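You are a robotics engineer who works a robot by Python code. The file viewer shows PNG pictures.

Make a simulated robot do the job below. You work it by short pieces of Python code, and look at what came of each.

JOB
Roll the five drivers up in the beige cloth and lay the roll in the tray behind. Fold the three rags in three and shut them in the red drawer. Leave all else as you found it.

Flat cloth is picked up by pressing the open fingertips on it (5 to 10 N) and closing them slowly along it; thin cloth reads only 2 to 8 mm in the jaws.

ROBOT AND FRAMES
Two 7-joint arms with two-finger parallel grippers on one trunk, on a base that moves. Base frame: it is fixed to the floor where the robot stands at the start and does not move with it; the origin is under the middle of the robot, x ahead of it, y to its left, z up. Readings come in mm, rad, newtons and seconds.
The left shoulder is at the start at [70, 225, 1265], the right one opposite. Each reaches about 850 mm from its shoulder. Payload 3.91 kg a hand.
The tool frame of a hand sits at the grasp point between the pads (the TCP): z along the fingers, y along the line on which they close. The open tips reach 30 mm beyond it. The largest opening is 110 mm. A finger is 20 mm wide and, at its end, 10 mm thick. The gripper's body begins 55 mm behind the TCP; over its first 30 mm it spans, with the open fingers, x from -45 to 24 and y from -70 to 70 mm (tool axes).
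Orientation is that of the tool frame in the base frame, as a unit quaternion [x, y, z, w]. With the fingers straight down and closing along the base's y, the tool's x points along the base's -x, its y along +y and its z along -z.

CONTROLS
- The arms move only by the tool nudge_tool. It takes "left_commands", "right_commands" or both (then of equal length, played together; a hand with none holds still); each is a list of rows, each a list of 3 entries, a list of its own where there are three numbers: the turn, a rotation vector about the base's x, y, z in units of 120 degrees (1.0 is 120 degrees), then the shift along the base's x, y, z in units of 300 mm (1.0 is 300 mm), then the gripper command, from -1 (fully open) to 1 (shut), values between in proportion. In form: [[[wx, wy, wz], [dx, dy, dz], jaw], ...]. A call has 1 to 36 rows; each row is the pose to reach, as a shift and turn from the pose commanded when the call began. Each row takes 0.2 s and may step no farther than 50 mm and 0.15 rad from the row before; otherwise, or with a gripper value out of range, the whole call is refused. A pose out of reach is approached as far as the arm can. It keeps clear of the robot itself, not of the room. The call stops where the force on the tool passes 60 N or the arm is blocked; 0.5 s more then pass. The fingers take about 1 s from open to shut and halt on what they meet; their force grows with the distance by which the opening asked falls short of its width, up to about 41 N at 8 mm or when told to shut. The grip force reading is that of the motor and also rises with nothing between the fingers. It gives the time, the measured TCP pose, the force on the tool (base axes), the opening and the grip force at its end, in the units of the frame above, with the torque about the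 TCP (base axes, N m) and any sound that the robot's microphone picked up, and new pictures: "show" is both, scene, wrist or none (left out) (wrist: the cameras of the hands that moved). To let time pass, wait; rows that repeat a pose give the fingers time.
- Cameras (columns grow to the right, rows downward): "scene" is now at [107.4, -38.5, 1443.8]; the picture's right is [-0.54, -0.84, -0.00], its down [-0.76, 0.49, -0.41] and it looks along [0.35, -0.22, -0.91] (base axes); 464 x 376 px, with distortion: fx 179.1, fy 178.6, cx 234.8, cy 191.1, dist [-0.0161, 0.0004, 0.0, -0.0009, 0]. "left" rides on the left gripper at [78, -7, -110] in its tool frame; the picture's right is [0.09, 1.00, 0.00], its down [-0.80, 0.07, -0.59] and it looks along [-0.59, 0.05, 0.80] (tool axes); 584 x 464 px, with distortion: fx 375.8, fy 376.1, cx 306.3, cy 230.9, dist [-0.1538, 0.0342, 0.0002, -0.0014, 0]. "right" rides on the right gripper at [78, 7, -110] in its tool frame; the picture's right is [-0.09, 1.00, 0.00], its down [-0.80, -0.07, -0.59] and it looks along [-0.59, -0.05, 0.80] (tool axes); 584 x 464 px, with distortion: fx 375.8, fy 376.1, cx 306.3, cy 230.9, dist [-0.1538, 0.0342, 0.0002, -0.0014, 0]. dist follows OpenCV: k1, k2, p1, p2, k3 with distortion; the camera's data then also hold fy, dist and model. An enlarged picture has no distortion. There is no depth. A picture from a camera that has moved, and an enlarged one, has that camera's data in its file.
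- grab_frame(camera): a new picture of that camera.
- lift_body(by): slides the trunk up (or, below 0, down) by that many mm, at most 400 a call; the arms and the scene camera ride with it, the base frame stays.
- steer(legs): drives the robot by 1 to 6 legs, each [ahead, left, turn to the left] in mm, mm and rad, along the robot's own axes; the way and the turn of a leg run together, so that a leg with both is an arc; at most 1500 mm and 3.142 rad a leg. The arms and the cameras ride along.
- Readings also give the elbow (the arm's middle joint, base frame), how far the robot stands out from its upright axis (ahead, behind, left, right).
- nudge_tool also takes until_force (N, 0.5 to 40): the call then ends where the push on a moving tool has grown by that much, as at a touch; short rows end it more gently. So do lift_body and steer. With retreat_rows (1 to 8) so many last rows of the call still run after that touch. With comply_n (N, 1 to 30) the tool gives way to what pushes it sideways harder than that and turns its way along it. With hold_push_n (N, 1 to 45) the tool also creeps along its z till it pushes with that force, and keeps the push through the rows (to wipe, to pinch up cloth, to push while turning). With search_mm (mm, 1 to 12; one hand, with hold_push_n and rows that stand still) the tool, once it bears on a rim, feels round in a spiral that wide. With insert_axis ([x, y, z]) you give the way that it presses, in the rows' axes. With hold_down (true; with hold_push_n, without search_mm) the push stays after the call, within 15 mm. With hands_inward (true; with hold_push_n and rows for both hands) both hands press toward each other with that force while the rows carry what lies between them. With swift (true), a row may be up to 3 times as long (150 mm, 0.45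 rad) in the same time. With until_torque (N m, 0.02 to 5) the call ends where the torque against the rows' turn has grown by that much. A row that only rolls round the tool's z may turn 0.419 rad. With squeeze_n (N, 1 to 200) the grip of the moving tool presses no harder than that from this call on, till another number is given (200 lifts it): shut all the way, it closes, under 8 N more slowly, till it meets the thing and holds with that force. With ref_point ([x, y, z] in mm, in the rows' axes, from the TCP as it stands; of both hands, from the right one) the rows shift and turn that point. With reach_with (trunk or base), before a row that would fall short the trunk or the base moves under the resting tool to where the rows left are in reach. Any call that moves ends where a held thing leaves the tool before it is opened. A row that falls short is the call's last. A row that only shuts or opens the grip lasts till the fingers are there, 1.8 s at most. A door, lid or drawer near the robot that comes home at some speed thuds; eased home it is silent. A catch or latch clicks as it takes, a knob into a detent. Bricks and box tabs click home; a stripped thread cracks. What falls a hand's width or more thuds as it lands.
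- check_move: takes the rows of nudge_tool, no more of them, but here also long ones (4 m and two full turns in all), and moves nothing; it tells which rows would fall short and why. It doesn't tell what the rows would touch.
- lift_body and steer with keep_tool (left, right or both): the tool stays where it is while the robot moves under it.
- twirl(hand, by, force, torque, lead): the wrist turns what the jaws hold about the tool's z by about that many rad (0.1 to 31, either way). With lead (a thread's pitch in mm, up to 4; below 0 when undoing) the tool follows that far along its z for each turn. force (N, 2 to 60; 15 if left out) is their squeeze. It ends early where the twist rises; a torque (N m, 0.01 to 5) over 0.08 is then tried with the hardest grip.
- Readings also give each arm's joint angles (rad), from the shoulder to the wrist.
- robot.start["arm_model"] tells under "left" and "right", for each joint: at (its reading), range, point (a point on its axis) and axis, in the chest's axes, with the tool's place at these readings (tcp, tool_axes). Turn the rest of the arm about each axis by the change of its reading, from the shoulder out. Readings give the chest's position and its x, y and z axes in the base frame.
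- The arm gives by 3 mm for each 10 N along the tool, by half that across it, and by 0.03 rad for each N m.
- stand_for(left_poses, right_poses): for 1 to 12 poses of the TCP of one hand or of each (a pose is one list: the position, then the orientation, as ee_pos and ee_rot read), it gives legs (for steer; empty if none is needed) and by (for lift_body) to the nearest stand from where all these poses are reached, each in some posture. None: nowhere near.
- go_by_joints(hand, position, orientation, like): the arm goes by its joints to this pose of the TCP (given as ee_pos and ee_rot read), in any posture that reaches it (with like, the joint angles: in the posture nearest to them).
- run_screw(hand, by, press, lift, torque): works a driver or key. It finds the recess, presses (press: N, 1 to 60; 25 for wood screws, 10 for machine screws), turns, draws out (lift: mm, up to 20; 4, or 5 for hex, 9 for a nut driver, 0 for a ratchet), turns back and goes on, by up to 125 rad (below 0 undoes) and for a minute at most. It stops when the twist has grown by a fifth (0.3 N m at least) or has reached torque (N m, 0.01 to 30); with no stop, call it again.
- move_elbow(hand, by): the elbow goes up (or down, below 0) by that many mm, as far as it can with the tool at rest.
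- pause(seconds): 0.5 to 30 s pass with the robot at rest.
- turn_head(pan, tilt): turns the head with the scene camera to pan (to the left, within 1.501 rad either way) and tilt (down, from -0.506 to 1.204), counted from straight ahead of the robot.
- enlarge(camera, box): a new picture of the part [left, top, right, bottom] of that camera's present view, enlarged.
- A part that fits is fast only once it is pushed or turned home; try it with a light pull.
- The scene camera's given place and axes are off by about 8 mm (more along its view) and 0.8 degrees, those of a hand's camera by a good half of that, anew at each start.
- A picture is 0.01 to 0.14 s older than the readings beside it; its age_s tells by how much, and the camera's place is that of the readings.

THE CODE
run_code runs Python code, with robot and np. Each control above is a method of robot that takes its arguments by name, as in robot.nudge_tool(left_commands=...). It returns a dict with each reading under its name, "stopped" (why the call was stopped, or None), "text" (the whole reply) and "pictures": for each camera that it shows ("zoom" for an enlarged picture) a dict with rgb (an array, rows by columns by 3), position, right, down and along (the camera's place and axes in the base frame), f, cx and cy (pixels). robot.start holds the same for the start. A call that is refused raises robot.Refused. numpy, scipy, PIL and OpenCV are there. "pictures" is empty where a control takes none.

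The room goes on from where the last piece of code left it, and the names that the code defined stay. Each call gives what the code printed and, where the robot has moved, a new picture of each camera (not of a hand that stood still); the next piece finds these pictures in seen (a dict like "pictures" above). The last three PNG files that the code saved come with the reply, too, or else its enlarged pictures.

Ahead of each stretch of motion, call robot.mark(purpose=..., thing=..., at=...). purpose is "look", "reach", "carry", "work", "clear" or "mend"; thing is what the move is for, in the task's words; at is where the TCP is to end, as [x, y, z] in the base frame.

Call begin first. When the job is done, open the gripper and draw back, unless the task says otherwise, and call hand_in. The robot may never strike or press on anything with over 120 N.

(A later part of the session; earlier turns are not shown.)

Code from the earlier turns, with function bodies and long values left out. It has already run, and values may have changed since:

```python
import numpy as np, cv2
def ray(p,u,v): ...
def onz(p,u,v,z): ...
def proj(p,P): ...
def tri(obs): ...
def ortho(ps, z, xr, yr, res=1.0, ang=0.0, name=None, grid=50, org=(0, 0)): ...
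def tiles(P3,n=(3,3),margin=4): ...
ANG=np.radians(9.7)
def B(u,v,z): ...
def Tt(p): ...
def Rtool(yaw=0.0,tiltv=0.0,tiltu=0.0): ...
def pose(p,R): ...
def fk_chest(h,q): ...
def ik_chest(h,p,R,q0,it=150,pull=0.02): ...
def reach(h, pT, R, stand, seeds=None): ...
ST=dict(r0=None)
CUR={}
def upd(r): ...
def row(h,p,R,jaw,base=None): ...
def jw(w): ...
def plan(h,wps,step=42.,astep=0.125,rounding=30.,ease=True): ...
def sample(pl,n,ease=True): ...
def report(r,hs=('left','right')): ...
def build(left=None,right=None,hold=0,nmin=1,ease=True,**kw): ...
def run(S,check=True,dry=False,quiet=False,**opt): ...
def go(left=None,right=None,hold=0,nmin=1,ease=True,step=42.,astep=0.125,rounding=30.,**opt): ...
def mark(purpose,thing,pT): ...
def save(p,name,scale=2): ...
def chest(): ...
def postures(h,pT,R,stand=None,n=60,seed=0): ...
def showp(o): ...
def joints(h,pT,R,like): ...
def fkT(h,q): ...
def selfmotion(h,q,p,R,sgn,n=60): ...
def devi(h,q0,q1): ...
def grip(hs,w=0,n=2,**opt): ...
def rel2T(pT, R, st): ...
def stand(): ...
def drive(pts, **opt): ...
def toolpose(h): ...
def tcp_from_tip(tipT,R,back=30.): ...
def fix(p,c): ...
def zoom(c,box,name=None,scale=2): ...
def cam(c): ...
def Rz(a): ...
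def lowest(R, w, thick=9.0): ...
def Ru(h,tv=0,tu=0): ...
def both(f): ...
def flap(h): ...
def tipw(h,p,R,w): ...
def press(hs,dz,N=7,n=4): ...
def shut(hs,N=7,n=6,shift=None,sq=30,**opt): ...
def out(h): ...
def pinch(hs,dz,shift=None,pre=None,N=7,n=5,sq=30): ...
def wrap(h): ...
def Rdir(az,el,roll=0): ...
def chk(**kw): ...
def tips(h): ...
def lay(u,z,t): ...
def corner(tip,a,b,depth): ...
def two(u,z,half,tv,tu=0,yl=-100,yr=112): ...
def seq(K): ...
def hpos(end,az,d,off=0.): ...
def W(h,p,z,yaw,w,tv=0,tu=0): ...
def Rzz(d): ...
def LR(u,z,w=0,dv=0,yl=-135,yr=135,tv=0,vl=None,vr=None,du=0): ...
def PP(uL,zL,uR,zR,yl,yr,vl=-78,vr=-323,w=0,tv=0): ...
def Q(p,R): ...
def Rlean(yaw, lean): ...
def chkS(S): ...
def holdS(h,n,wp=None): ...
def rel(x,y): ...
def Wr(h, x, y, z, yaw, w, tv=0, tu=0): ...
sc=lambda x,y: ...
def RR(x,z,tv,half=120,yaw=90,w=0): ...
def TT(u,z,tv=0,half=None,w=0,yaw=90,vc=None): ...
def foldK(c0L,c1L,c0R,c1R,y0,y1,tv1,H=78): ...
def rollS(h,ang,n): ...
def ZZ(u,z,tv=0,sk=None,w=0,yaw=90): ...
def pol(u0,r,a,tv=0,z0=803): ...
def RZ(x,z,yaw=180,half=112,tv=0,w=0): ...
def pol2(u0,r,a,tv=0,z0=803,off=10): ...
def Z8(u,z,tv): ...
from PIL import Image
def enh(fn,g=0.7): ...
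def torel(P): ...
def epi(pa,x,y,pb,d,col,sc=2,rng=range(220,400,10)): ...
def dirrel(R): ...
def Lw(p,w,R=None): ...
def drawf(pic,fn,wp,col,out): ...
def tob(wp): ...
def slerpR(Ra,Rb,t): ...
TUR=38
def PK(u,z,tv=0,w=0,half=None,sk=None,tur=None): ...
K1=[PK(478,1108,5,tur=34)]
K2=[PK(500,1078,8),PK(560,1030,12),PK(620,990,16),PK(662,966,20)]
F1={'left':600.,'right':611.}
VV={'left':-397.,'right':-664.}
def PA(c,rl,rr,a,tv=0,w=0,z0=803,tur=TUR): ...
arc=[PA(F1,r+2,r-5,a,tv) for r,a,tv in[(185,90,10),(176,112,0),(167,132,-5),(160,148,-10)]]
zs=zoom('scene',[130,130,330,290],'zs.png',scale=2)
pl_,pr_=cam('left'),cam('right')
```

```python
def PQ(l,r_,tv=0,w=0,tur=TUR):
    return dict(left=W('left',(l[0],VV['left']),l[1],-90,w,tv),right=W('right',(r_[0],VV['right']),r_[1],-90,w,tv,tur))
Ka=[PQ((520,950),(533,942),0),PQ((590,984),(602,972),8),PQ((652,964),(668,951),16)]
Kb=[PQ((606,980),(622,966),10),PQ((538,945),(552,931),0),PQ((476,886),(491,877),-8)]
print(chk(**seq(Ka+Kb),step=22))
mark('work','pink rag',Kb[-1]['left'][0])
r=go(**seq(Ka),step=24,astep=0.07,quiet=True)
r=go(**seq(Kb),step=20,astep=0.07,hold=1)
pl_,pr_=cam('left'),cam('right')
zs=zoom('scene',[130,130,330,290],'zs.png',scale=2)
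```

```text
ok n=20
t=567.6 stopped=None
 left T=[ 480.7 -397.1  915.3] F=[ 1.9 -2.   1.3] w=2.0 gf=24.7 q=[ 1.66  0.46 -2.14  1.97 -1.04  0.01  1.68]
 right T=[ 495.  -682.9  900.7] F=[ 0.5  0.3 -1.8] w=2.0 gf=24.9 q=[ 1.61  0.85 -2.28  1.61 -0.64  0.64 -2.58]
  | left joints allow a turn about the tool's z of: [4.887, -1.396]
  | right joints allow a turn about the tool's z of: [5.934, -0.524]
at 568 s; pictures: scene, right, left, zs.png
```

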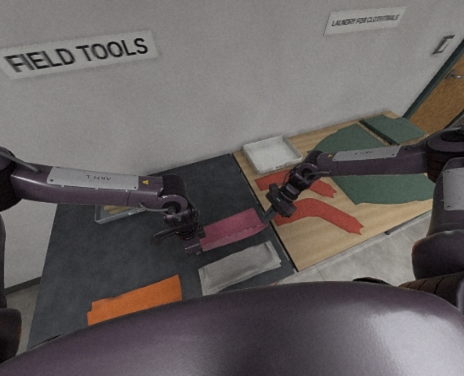

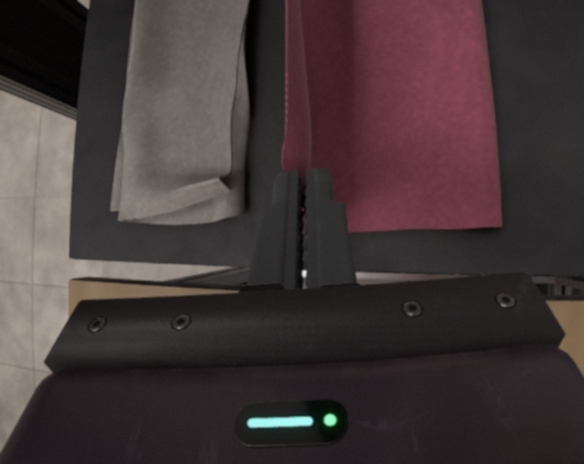

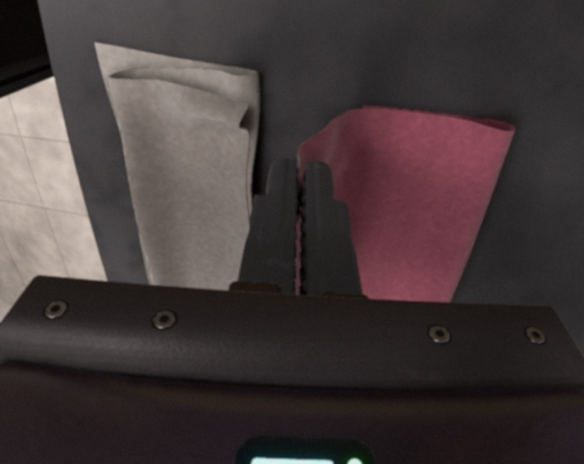

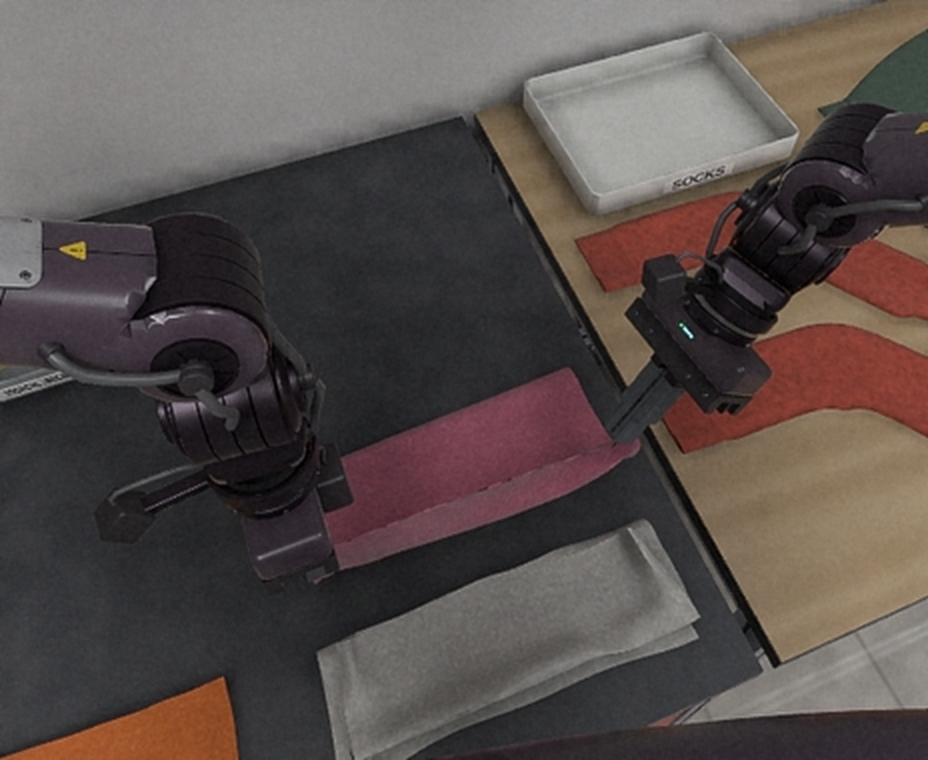

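```python
print('BL',Tt(onz(pl_,362,105,801)),'fold L',Tt(onz(pl_,515,127,806)),'fold R',Tt(onz(pr_,501,227,806)), 'fold R up',Tt(onz(pr_,481,0,806)))
X,e=tri([(pr_,501,227),(zs,572/2,368/2)]); print(Tt(X),e)
zl=zoom('left',[280,60,560,220],'zl.png',scale=2); enh('zl.png',0.8)
zr=zoom('right',[230,60,530,260],'zr.png',scale=2); enh('zr.png',0.8)
```

```text
BL [ 500.1 -386.4  801. ] fold L [ 591.7 -382.4  806. ] fold R [ 597.2 -676.   806. ] fold R up [ 591.6 -531.9  806. ]
[ 597.8 -675.9  804.4] [np.float64(0.0), np.float64(0.0)]
at 568 s; pictures: zl.png, zr.png
```

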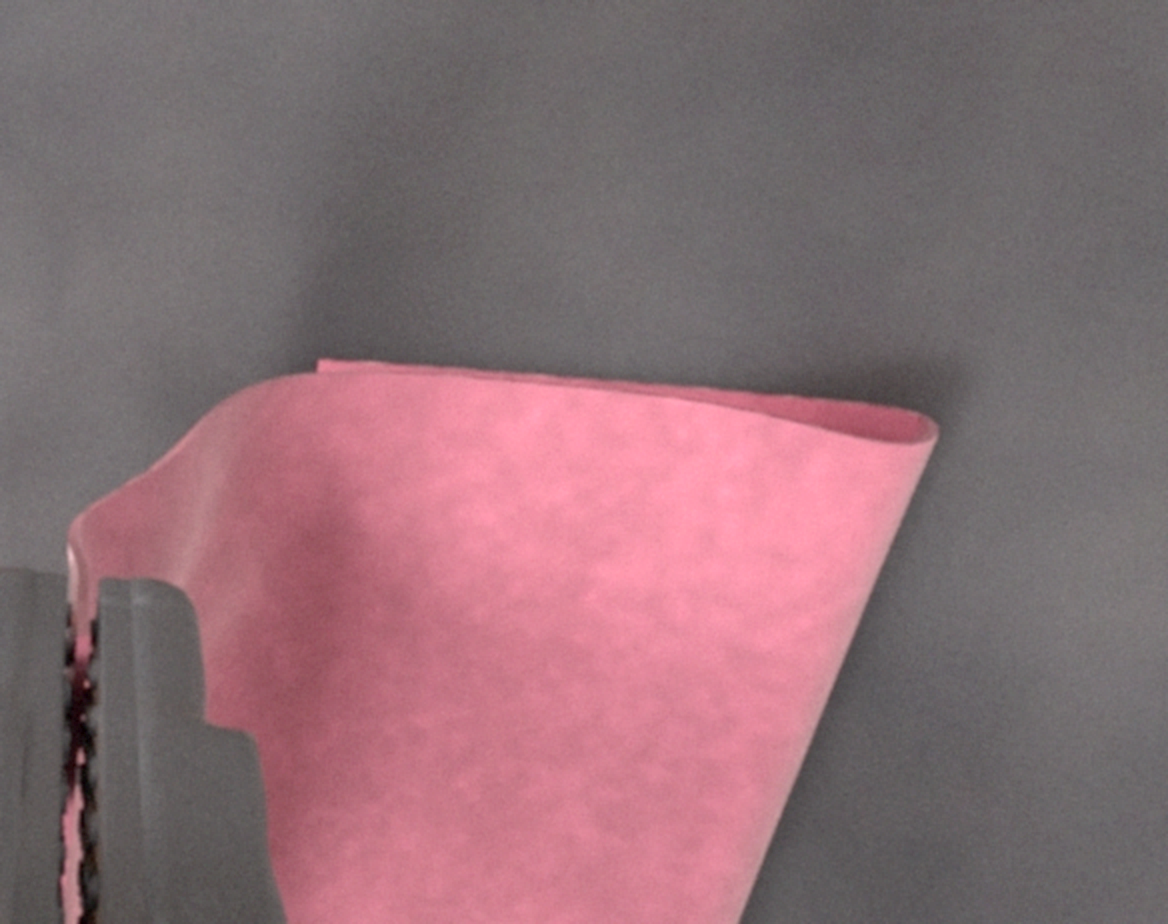

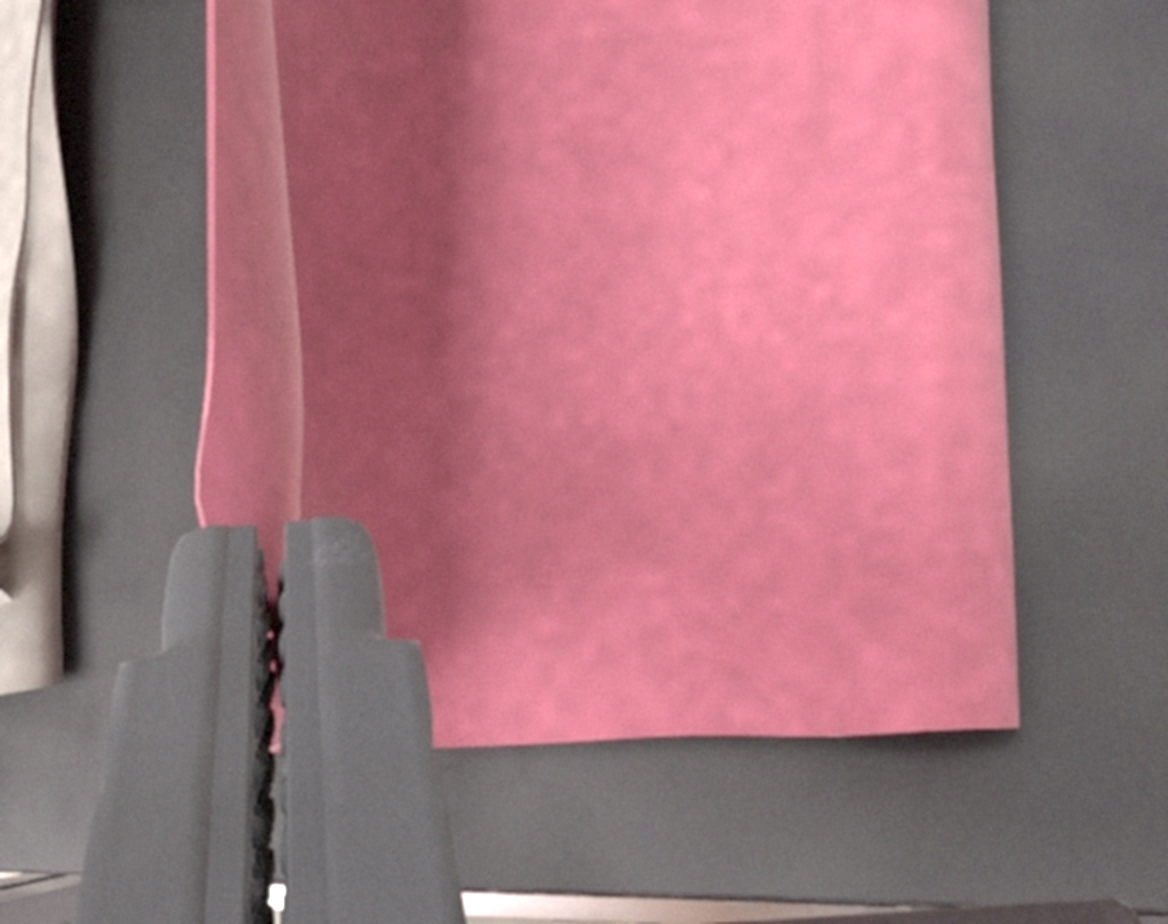

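```python
Kc=[PQ((505,875),(516,868),-14),PQ((545,846),(551,842),-22),PQ((575,812),(577,814),-28)]
VV['right']=-662.
Kc[-1]=PQ((575,812),(577,814),-28)
print(chk(**seq(Kc),step=16))
mark('work','pink rag',Kc[-1]['left'][0])
r=go(**seq(Kc),step=16,astep=0.07,hold=1)
zl=zoom('left',[120,40,440,260],'zl.png',scale=2); enh('zl.png',0.8)
zs=zoom('scene',[150,150,330,290],'zs.png',scale=2)
```

```text
n=10 right | row 9: joint 3 at its end (1 is at the shoulder); short by 9.0 mm and 0.017 rad
CHECK n=11: right hand would fall short: row 9, 10, 11 (row 9: joint 3 at its end (1 is at the shoulder); short by 9.0 mm and 0.017 rad; another posture of the arm reaches the last pose; with reach_with the robot looks for a place from which the rows are in reach)
Traceback (most recent call last):
  File "code231", line 6, in <module>
    r=go(**seq(Kc),step=16,astep=0.07,hold=1)
  File "code10", line 71, in go
    return run(build(left,right,hold,nmin,ease,step=step,astep=astep,rounding=rounding),**opt)
  File "code10", line 54, in run
    raise RuntimeError('not in reach')
RuntimeError: not in reach
at 568 s; pictures: scene
```

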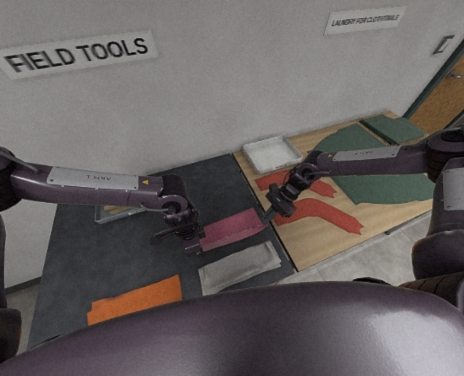

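```python
for tv in(-20,-15,-10):
    Kc=[PQ((505,875),(516,868),-10),PQ((545,846),(551,842),(tv-10)/2),PQ((575,812),(577,814),tv)]
    t=chk(**seq(Kc),step=16); print(tv,t)
    if t.startswith('ok'): break
mark('work','pink rag',Kc[-1]['left'][0])
r=go(**seq(Kc),step=16,astep=0.07,hold=1)
zl=zoom('left',[120,40,440,260],'zl.png',scale=2); enh('zl.png',0.8)
zs=zoom('scene',[150,150,330,290],'zs.png',scale=2)
```

```text
-20 ok n=10
t=570.0 stopped=None
 left T=[ 585.3 -396.6  840.7] F=[-2.1 -1.5  3.4] w=2.0 gf=24.8 q=[ 1.46  0.28 -2.19  1.25 -1.04  0.42  1.22]
 right T=[ 588.1 -679.4  839.5] F=[-3.5 -0.8  6.2] w=2.0 gf=24.8 q=[ 1.36  0.25 -2.45  0.73 -0.62  1.21 -2.62]
  | left joints allow a turn about the tool's z of: [4.363, -2.094]
  | right joints allow a turn about the tool's z of: [6.109, -0.524]
at 570 s; pictures: scene, right, left, zl.png, zs.png
```

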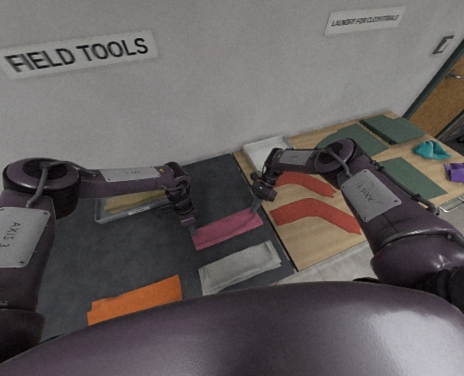

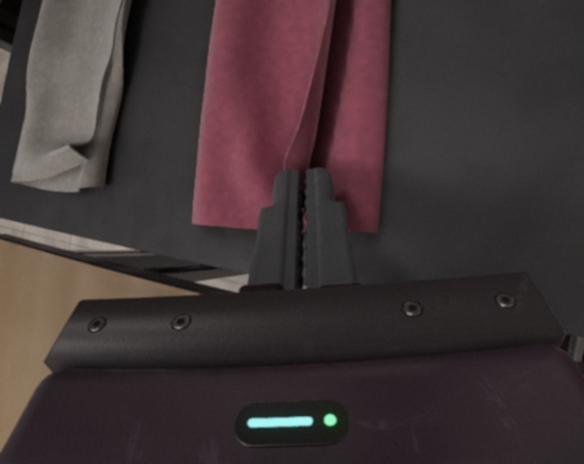

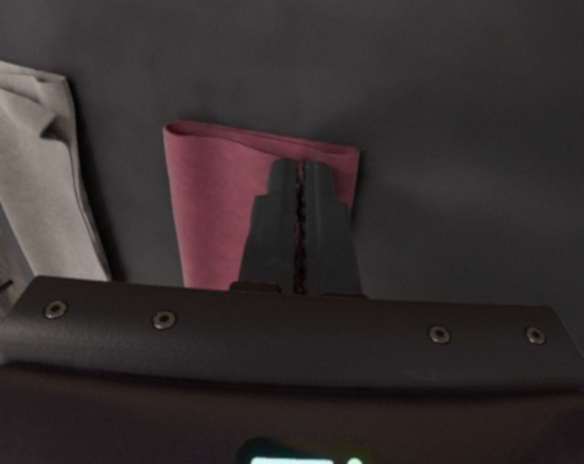

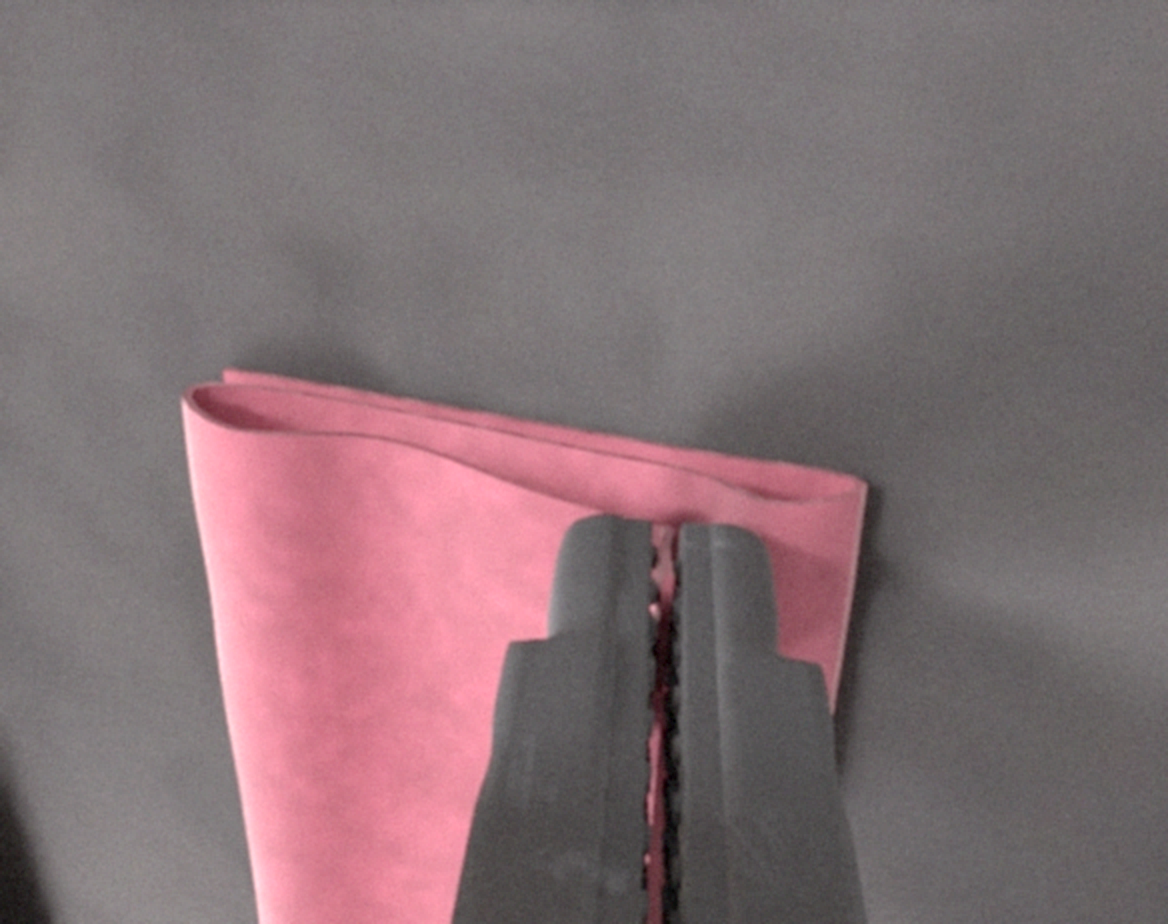

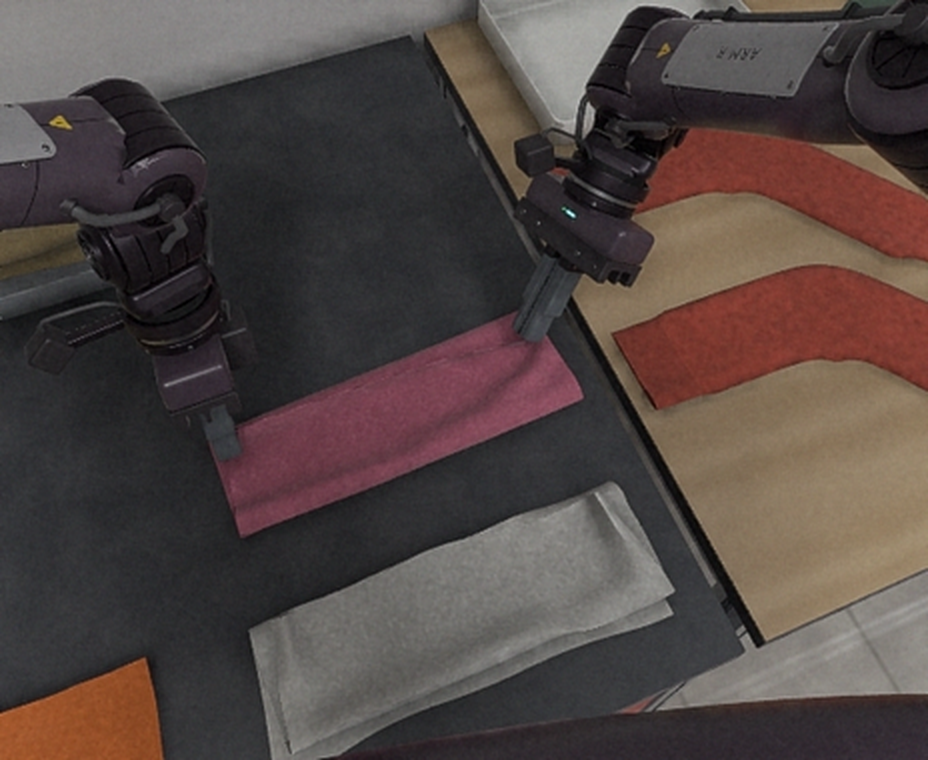

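```python
Kd=[PQ((575,816),(577,819),-18,w=20),PQ((596,824),(598,828),-8,w=24),PQ((606,870),(608,874),0,w=30,tur=30),PQ((590,940),(592,944),5,w=40,tur=15)]
print(chk(**seq(Kd),step=16))
mark('clear','pink rag',Kd[-1]['left'][0])
S=build(**seq(Kd[:1]),nmin=2); 
for h in S: S[h]+= [S[h][-1]]*1
r=run(S,check=False,quiet=True)
r=go(**seq(Kd[1:]),step=20,astep=0.09,rounding=12)
zs=zoom('scene',[150,150,330,290],'zs.png',scale=2)
ortho([zs],803,(300,660),(-730,-330),0.4,ang=ANG,name='o.png',grid=50);
```

```text
ok n=11
t=574.6 stopped=None
 left T=[ 587.5 -397.5  970.1] F=[ 1.7 -1.5  0.1] w=40.0 gf=0.0 q=[ 1.78  0.5  -2.08  1.86 -1.13 -0.03  1.55]
 right T=[ 589.5 -670.3  973.7] F=[-0.8 -0.4 -2.7] w=39.2 gf=0.0 q=[ 1.81  0.69 -2.19  1.68 -0.84  0.26 -2.33]
  | left joints allow a turn about the tool's z of: [4.712, -1.571]
  | right joints allow a turn about the tool's z of: [5.585, -0.873]
at 575 s; pictures: scene, right, left, zs.png, o.png
```

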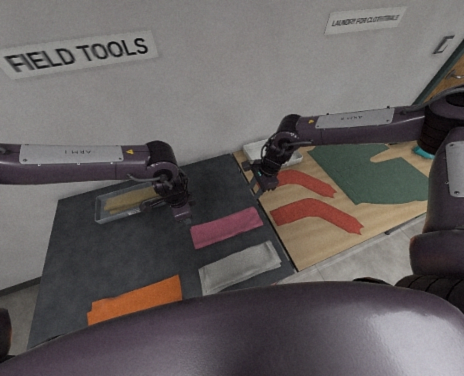

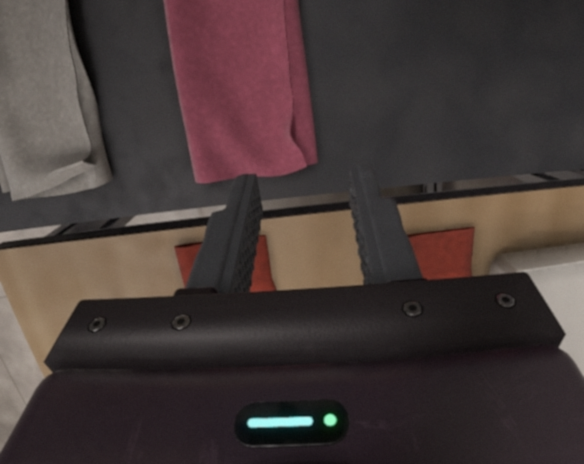

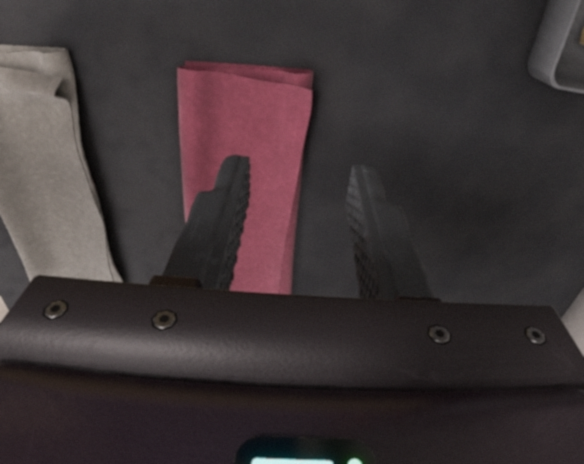

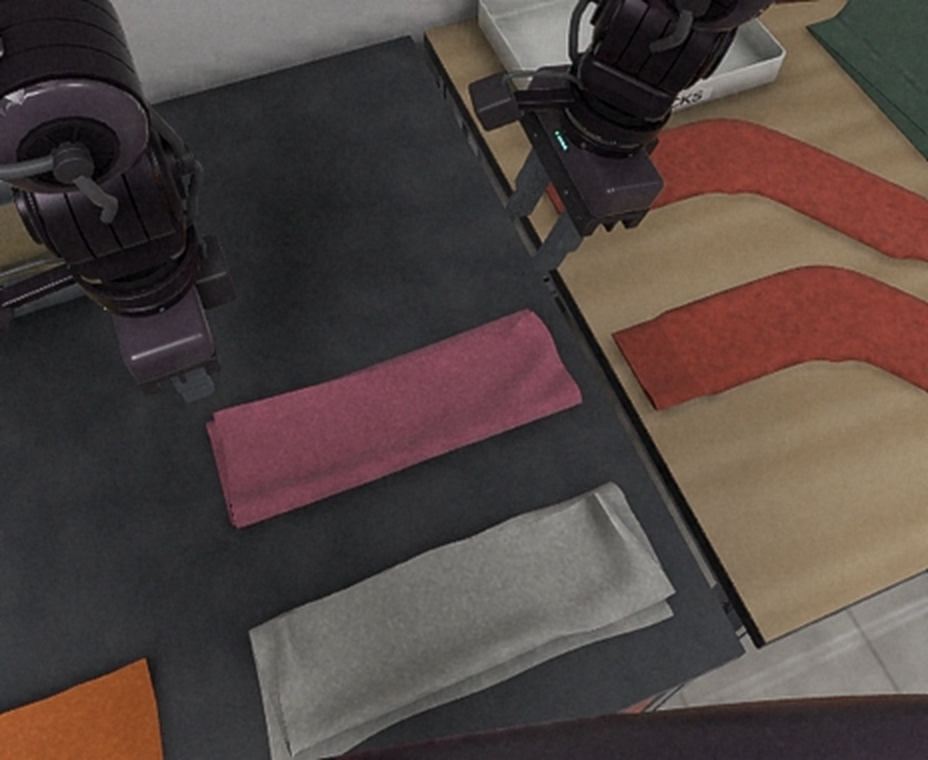

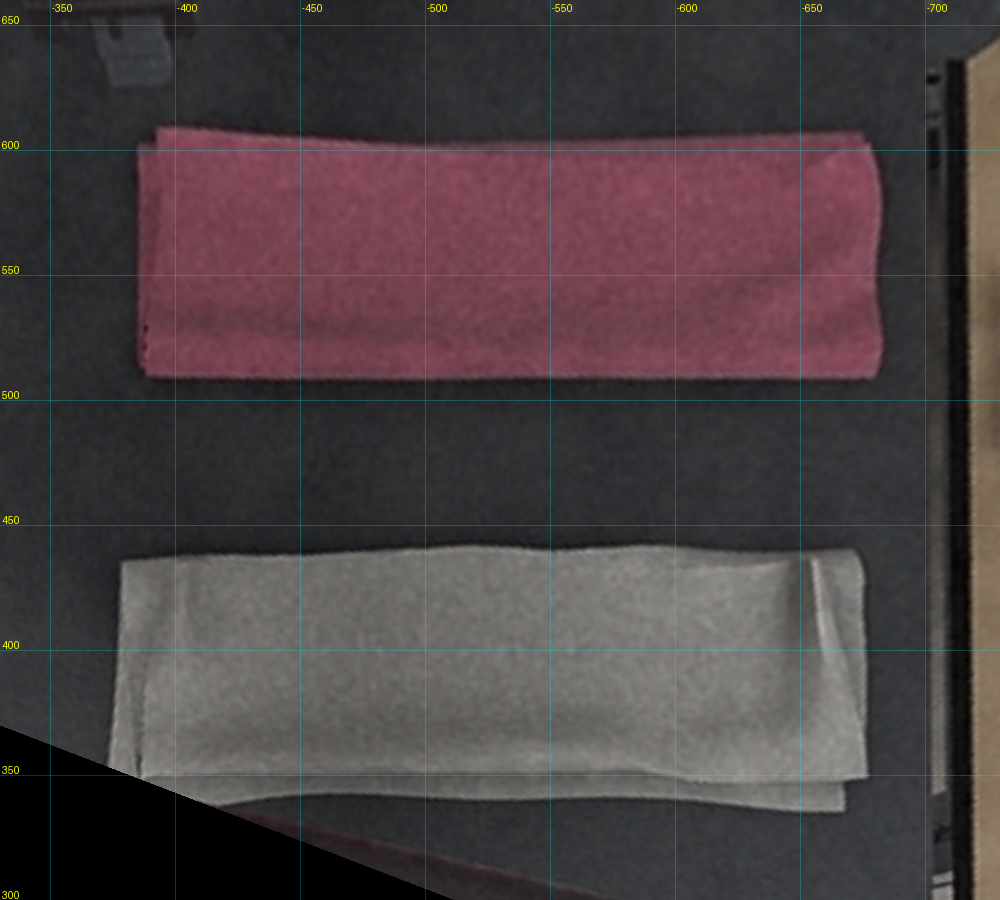

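```python
print(ST['last']['text'])
def emu(wp,st,dz):
    # waypoint (table frame) as it would be from stand st with the trunk dz lower
    u,v,h=stand(); p,R,w=wp
    a=np.radians(st[2]); d=np.array(p[:2])-st[:2]
    x,y=d[0]*np.cos(a)+d[1]*np.sin(a),-d[0]*np.sin(a)+d[1]*np.cos(a)
    return (np.array([*rel(x,y),p[2]+dz]),Rzz(h-st[2])@R,w)
def echk(st,dz,**kw):
    return chk(**{h:[emu(w,np.array(st,float),dz) for w in ws] for h,ws in kw.items()})
def two(u,vc,z,half=100,tv=0,w=40): return dict(left=[W('left',(u,vc+half),z,0,w,tv)],right=[W('right',(u,vc-half),z,0,w,tv)])
for dz in(100,200,300):
    print('dz',dz)
    for nm,st,k in [('pink',(-70,-470,0),two(557,-532,805,115)),('pink tv15',(-130,-470,0),two(557,-532,805,115,15)),('white',(-130,-470,0),two(390,-525,805,115)),('back',(-70,-470,0),two(240,-387,660,96)),
                 ('mid',(-70,-470,0),two(150,-387,660,96)),('mid',(-130,-470,0),two(150,-387,660,96)),('orange',(-200,-260,0),two(400,-152,805,115)),('front',(-200,-260,0),two(60,-387,660,96))]:
        print('  ',nm,st,echk(st,dz,**k))
```

```text
time_s: 574.6
left_ee_pos: [646.1, -292.8, 970.1]
left_ee_rot: [0.642, 0.765, 0.034, 0.025]
left_ft_force: [1.9, -1.2, 0.1]
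left_wrist_torque: [0.07, 0.18, 0.04]
left_gripper_width: 40.0
left_finger_force: 0.0
left_joint angles: [1.777, 0.496, -2.077, 1.862, -1.133, -0.028, 1.555]
left_elbow: [546.0, -49.0, 1356.0]
right_ee_pos: [694.0, -561.4, 973.7]
right_ee_rot: [0.641, 0.755, 0.117, -0.073]
right_ft_force: [-0.7, -0.5, -2.7]
right_wrist_torque: [0.21, -0.19, 0.09]
right_gripper_width: 39.2
right_finger_force: 0.0
right_joint angles: [1.813, 0.688, -2.185, 1.684, -0.843, 0.258, -2.33]
right_elbow: [480.0, -801.0, 1357.0]
left joints allow a turn about the tool's z of: [4.712, -1.571]
right joints allow a turn about the tool's z of: [5.585, -0.873]
trunk travel left (down, up): [-805.0, 135.0]
robot x, y, heading: [189.9, -385.7, -0.044]
stands out: [570.0, 260.0, 420.0, 480.0]
chest position: [196.8, -385.1, 1309.9]
chest axes: [[0.9989, -0.0471, -0.0045], [0.0472, 0.9989, 0.0004], [0.0045, -0.0006, 1.0]]
head pan, tilt: [-0.15, 0.949]
dz 100
   pink (-70, -470, 0) n=13 right | row 8: joint 3, 7 at its end (1 is at the shoulder); short by 6.0 mm and 0.052 rad
   pink tv15 (-130, -470, 0) n=13 right | row 8: joint 3, 7 at its end (1 is at the shoulder); short by 5.0 mm and 0.035 rad
   white (-130, -470, 0) n=13 right | row 9: joint 3, 7 at its end (1 is at the shoulder); short by 4.0 mm and 0.087 rad
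   back (-70, -470, 0) ok n=13
   mid (-70, -470, 0) ok n=13
   mid (-130, -470, 0) ok n=13
   orange (-200, -260, 0) n=13 right | row 10: joint 3, 7 at its end (1 is at the shoulder); short by 4.0 mm and 0.035 rad
   front (-200, -260, 0) n=13 right | row 8: joint 3, 7 at its end (1 is at the shoulder); short by 9.0 mm and 0.035 rad
dz 200
   pink (-70, -470, 0) n=13 right | row 8: joint 3, 7 at its end (1 is at the shoulder); short by 5.0 mm and 0.052 rad
   pink tv15 (-130, -470, 0) n=13 right | row 8: joint 3, 7 at its end (1 is at the shoulder); short by 3.0 mm and 0.017 rad
   white (-130, -470, 0) n=13 right | row 9: joint 3, 7 at its end (1 is at the shoulder); short by 3.0 mm and 0.07 rad
   back (-70, -470, 0) ok n=13
   mid (-70, -470, 0) ok n=13
   mid (-130, -470, 0) ok n=13
   orange (-200, -260, 0) n=13 right | row 11: joint 3, 7 at its end (1 is at the shoulder); short by 11.0 mm and 0.087 rad
   front (-200, -260, 0) n=13 left | right | row 11: joint 5, 7 at its end (1 is at the shoulder); short by 16.0 mm and 0.087 rad | row 9: joint 3, 7 at its end (1 is at the shoulder); short by 20.0 mm and 0.105 rad
dz 300
   pink (-70, -470, 0) n=13 right | row 8: joint 3, 7 at its end (1 is at the shoulder); short by 7.0 mm and 0.052 rad
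   pink tv15 (-130, -470, 0) n=13 right | row 8: joint 3, 7 at its end (1 is at the shoulder); short by 4.0 mm and 0.017 rad
   white (-130, -470, 0) n=13 right | row 9: joint 3, 7 at its end (1 is at the shoulder); short by 6.0 mm and 0.052 rad
   back (-70, -470, 0) ok n=13
   mid (-70, -470, 0) n=13 left | right | row 11: joint 4, 5, 7 at its end (1 is at the shoulder); short by 10.0 mm and 0.052 rad | row 12: the arm would meet the robot's body; short by 9.0 mm and 0.035 rad
   mid (-130, -470, 0) n=13 left | row 13: joint 5, 7 at its end (1 is at the shoulder); short by 5.0 mm and 0.035 rad
   orange (-200, -260, 0) n=13 right | row 11: joint 3, 7 at its end (1 is at the shoulder); short by 10.0 mm and 0.07 rad
   front (-200, -260, 0) n=13 left | right | row 10: joint 5, 7 at its end (1 is at the shoulder); short by 16.0 mm and 0.087 rad | row 9: joint 3, 7 at its end (1 is at the shoulder); short by 6.0 mm and 0.035 rad
at 575 s; pictures: scene
```

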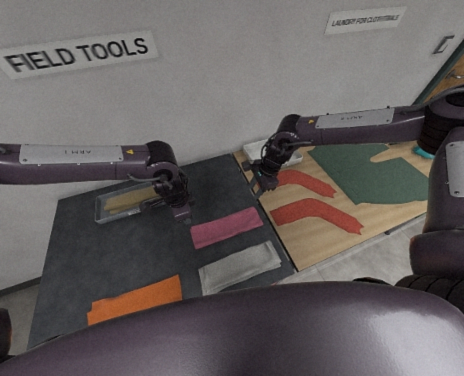

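```python
def two(u,vc,z,half=100,tv=0,w=40): return dict(left=[W('left',(u,vc+half),z,-180,w,tv)],right=[W('right',(u,vc-half),z,180,w,tv)])
for dz in(100,180):
    print('dz',dz)
    for nm,st,k in [('pink15',(-70,-470,0),two(557,-532,805,115,15)),('pink tv20',(-130,-470,0),two(557,-532,805,115,20)),('pink tv20',(-170,-450,0),two(557,-532,805,115,20)),('white',(-130,-470,0),two(390,-525,805,115)),('white',(-200,-400,0),two(390,-525,805,115,10)),('back',(-70,-470,0),two(235,-387,660,96,20)),('back',(-130,-470,0),two(235,-387,660,96,20)),
                 ('mid',(-70,-470,0),two(150,-387,660,96)),('mid',(-130,-470,0),two(150,-387,660,96)),('orange',(-200,-260,0),two(400,-152,805,115)),('orange',(-200,-380,0),two(400,-152,805,115,10)),('front',(-200,-260,0),two(60,-387,660,96)),('front',(-200,-380,0),two(60,-387,660,96))]:
        print('  ',nm,st,echk(st,dz,**k))
    for st in[(-300,-260,0),(-250,-260,0),(-250,-380,0),(-200,-200,0)]:
        for yaw in(270,90):
            ws=[W('right',(u,-387),703,yaw,30,55) for u in(268,130,-10)]
            if yaw==90: ws=[W('right',(300,-387),900,180,30,40)]+ws
            print('   handle',st,yaw,echk(st,dz,right=ws))
```

```text
dz 100
   pink15 (-70, -470, 0) ok n=16
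   pink tv20 (-130, -470, 0) ok n=16
   pink tv20 (-170, -450, 0) ok n=16
   white (-130, -470, 0) ok n=16
   white (-200, -400, 0) ok n=16
   back (-70, -470, 0) ok n=16
   back (-130, -470, 0) ok n=16
   mid (-70, -470, 0) ok n=16
   mid (-130, -470, 0) ok n=16
   orange (-200, -260, 0) ok n=16
   orange (-200, -380, 0) n=16 right | row 15: the arm can't take that pose from this posture; short by 7.0 mm and 0.052 rad
   front (-200, -260, 0) ok n=16
   front (-200, -380, 0) ok n=16
   handle (-300, -260, 0) 270 n=16 right | row 12: joint 3, 7 at its end (1 is at the shoulder); short by 29.0 mm and 0.0 rad
   handle (-300, -260, 0) 90 n=35 right | row 28: joint 3, 7 at its end (1 is at the shoulder); short by 5.0 mm and 1.868 rad
   handle (-250, -260, 0) 270 n=16 right | row 11: joint 3, 7 at its end (1 is at the shoulder); short by 39.0 mm and 0.0 rad
   handle (-250, -260, 0) 90 n=35 right | row 28: joint 3, 7 at its end (1 is at the shoulder); short by 5.0 mm and 1.71 rad
   handle (-250, -380, 0) 270 ok n=16
   handle (-250, -380, 0) 90 n=35 right | row 28: the arm would meet the other arm; short by 7.0 mm and 2.164 rad
   handle (-200, -200, 0) 270 n=16 right | row 9: joint 3, 7 at its end (1 is at the shoulder); short by 22.0 mm and 0.052 rad
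   handle (-200, -200, 0) 90 n=35 right | row 28: joint 3, 7 at its end (1 is at the shoulder); short by 5.0 mm and 1.78 rad
dz 180
   pink15 (-70, -470, 0) ok n=16
   pink tv20 (-130, -470, 0) ok n=16
   pink tv20 (-170, -450, 0) ok n=16
   white (-130, -470, 0) ok n=16
   white (-200, -400, 0) ok n=16
   back (-70, -470, 0) ok n=16
   back (-130, -470, 0) ok n=16
   mid (-70, -470, 0) ok n=16
   mid (-130, -470, 0) ok n=16
   orange (-200, -260, 0) ok n=16
   orange (-200, -380, 0) n=16 right | row 16: joint 2 at its end (1 is at the shoulder); short by 6.0 mm and 0.035 rad
   front (-200, -260, 0) ok n=16
   front (-200, -380, 0) ok n=16
   handle (-300, -260, 0) 270 n=16 right | row 12: joint 3, 7 at its end (1 is at the shoulder); short by 32.0 mm and 0.017 rad
   handle (-300, -260, 0) 90 n=35 right | row 28: joint 3, 7 at its end (1 is at the shoulder); short by 5.0 mm and 1.763 rad
   handle (-250, -260, 0) 270 n=16 right | row 11: joint 3, 7 at its end (1 is at the shoulder); short by 42.0 mm and 0.017 rad
   handle (-250, -260, 0) 90 n=35 right | row 28: joint 3, 7 at its end (1 is at the shoulder); short by 4.0 mm and 1.553 rad
   handle (-250, -380, 0) 270 ok n=16
   handle (-250, -380, 0) 90 n=35 right | row 28: the arm would meet the other arm; short by 7.0 mm and 2.112 rad
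   handle (-200, -200, 0) 270 n=16 right | row 9: joint 3, 7 at its end (1 is at the shoulder); short by 24.0 mm and 0.052 rad
   handle (-200, -200, 0) 90 n=35 right | row 28: joint 3, 7 at its end (1 is at the shoulder); short by 4.0 mm and 1.588 rad
at 575 s; pictures: scene
```

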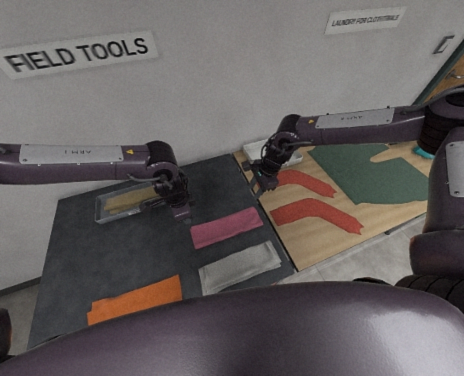

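```python
for dz in(100,150):
    print('dz',dz)
    for st in[(-200,-420,0),(-230,-420,0),(-260,-420,0),(-300,-420,0)]:
        for tv in(45,60):
            ws=[W('left',(200,-387),800,-90,30,tv)]+[W('left',(u,-387),703,-90,30,tv) for u in(268,130,-10,-70)]
            S=build(left=[emu(w,np.array(st,float),dz) for w in ws]); 
            t=chkS(S); 
            import re
            m=re.search(r'row (\d+)',t); ulim=None
            if m:
                p,R,w=S['left'][int(m.group(1))-1]; ulim=torel(p+30*R[:,2])[0]+st[0]
            print('   handle',st,tv,t[:90],ulim)
    for nm,st,k in [('pink',(-200,-420,0),two(557,-532,805,115,20)),('pink',(-200,-420,0),two(557,-532,805,115,30)),('pink',(-230,-420,0),two(557,-532,805,115,30)),('orange',(-200,-420,15),two(400,-152,805,115,15)),('orange',(-200,-340,0),two(400,-152,805,115,15))]:
        print('  ',nm,st,echk(st,dz,**k))
```

```text
dz 100
   handle (-200, -420, 0) 45 left | row 18: the arm would meet the robot's body; short by 8.0 mm and 0.0 rad -70.0
   handle (-200, -420, 0) 60 left | row 8: joint 5 at its end (1 is at the shoulder); short by 14.0 mm and 0.105 rad 204.39999999999998
   handle (-230, -420, 0) 45 ok None
   handle (-230, -420, 0) 60 left | row 8: joint 5 at its end (1 is at the shoulder); short by 4.0 mm and 0.035 rad 202.7
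   handle (-260, -420, 0) 45 ok None
   handle (-260, -420, 0) 60 left | row 20: joint 3, 6 at its end (1 is at the shoulder); short by 18.0 mm and 0.017 ra -70.0
   handle (-300, -420, 0) 45 ok None
   handle (-300, -420, 0) 60 ok None
   pink (-200, -420, 0) n=16 left | row 14: joint 3 at its end (1 is at the shoulder); short by 17.0 mm and 0.105 rad
   pink (-200, -420, 0) n=16 left | row 16: joint 3 at its end (1 is at the shoulder); short by 9.0 mm and 0.052 rad
   pink (-230, -420, 0) n=16 left | row 14: joint 3 at its end (1 is at the shoulder); short by 13.0 mm and 0.07 rad
   orange (-200, -420, 15) ok n=18
   orange (-200, -340, 0) ok n=16
dz 150
   handle (-200, -420, 0) 45 left | row 12: the arm would meet the robot's body; short by 5.0 mm and 0.0 rad 154.8
   handle (-200, -420, 0) 60 left | row 8: joint 5 at its end (1 is at the shoulder); short by 12.0 mm and 0.122 rad 204.39999999999998
   handle (-230, -420, 0) 45 ok None
   handle (-230, -420, 0) 60 left | row 8: joint 5 at its end (1 is at the shoulder); short by 4.0 mm and 0.052 rad 202.7
   handle (-260, -420, 0) 45 ok None
   handle (-260, -420, 0) 60 left | row 18: joint 3, 6 at its end (1 is at the shoulder); short by 4.0 mm and 0.0 rad -9.900000000000006
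   handle (-300, -420, 0) 45 ok None
   handle (-300, -420, 0) 60 left | row 20: joint 3, 6 at its end (1 is at the shoulder); short by 20.0 mm and 0.0 rad -70.0
   pink (-200, -420, 0) n=16 left | row 14: joint 3 at its end (1 is at the shoulder); short by 5.0 mm and 0.017 rad
   pink (-200, -420, 0) ok n=16
   pink (-230, -420, 0) n=16 left | row 15: joint 3 at its end (1 is at the shoulder); short by 20.0 mm and 0.105 rad
   orange (-200, -420, 15) ok n=18
   orange (-200, -340, 0) ok n=16
at 575 s; pictures: scene
```

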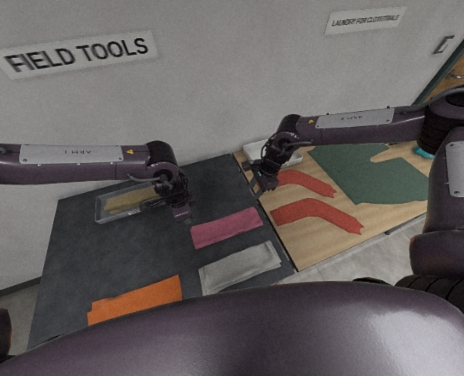

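```python
robot.mark(purpose='look',thing='floor behind the robot',at=[float(x) for x in CUR['left'][0]])
r=robot.turn_head(pan=-1.5,tilt=0.85); upd(r)
p=cam('scene'); Image.fromarray(p['rgb']).resize((928,752),Image.LANCZOS).save('v.png')
ortho([p],0,(-1200,600),(-1500,300),2.0,ang=ANG,name='o.png',grid=200);
```

```text
at 577 s; pictures: scene, v.png, o.png
```

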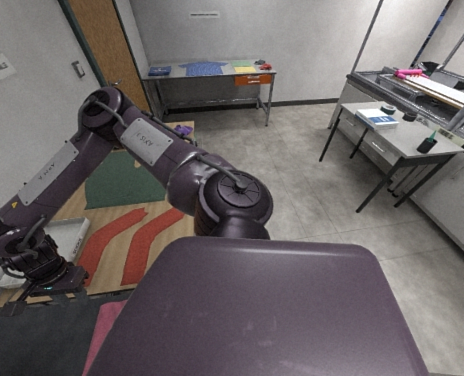

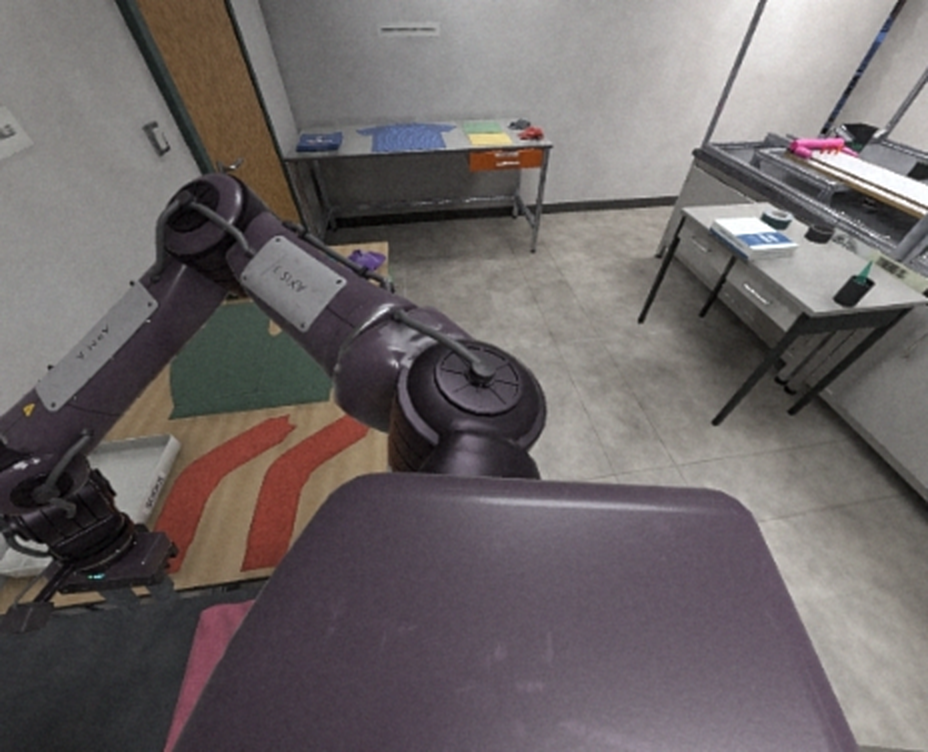

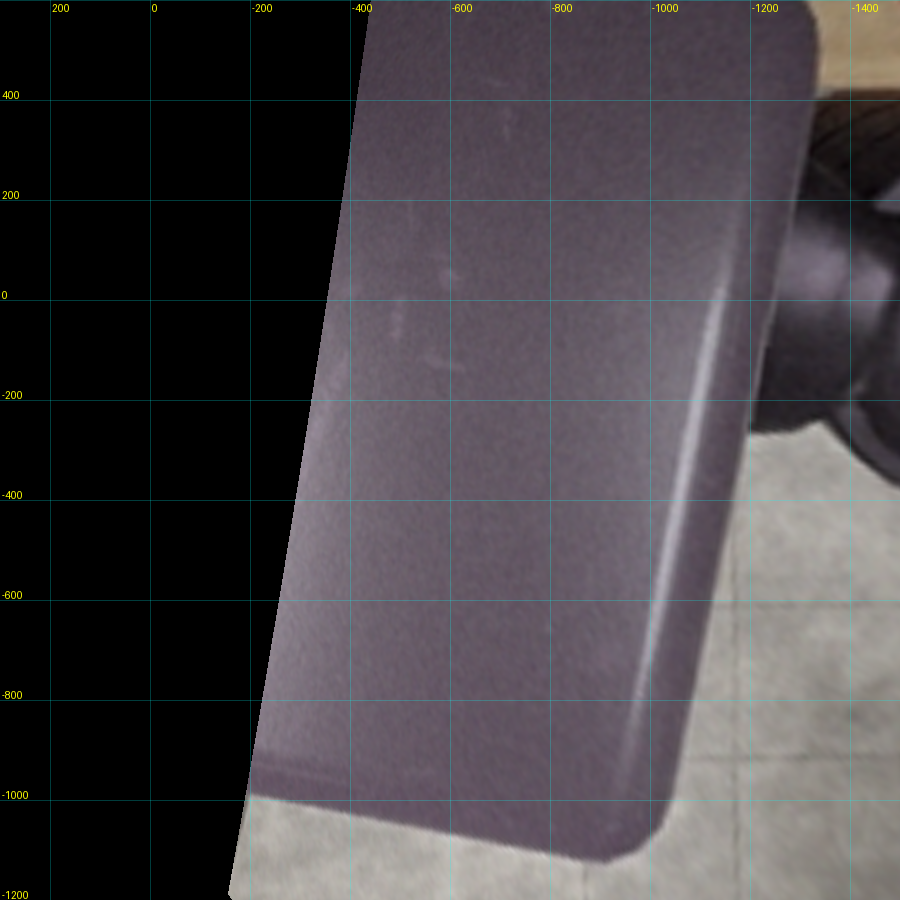

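```python
robot.mark(purpose='reach',thing='red drawer',at=[float(x) for x in B(247,-387,724)])
r=robot.turn_head(pan=0.0,tilt=0.95); upd(r)
r=drive([(-205,-460,0)])
print(tips('left'),tips('right'))
zs=zoom('scene',[100,120,370,340],'zs.png',scale=2)
```

```text
t=581.3 stopped=None
 left T=[ 241.2 -344.4  970.6] F=[ 0.7 -1.5 -1. ] w=40.0 gf=0.0 q=[ 1.78  0.5  -2.08  1.87 -1.13 -0.03  1.56]
 right T=[ 302.1 -610.3  973.6] F=[-1.1 -0.2 -1.8] w=39.2 gf=0.1 q=[ 1.81  0.69 -2.19  1.68 -0.84  0.26 -2.33]
stand [-206.9 -460.5    0.3] chest [-123.3, -486.4, 1309.9] [570.0, 260.0, 430.0, 480.0]
[ 243.8 -343.7  940.7] [ 302.9 -602.2  944.7]
at 581 s; pictures: scene, right, left, zs.png
```

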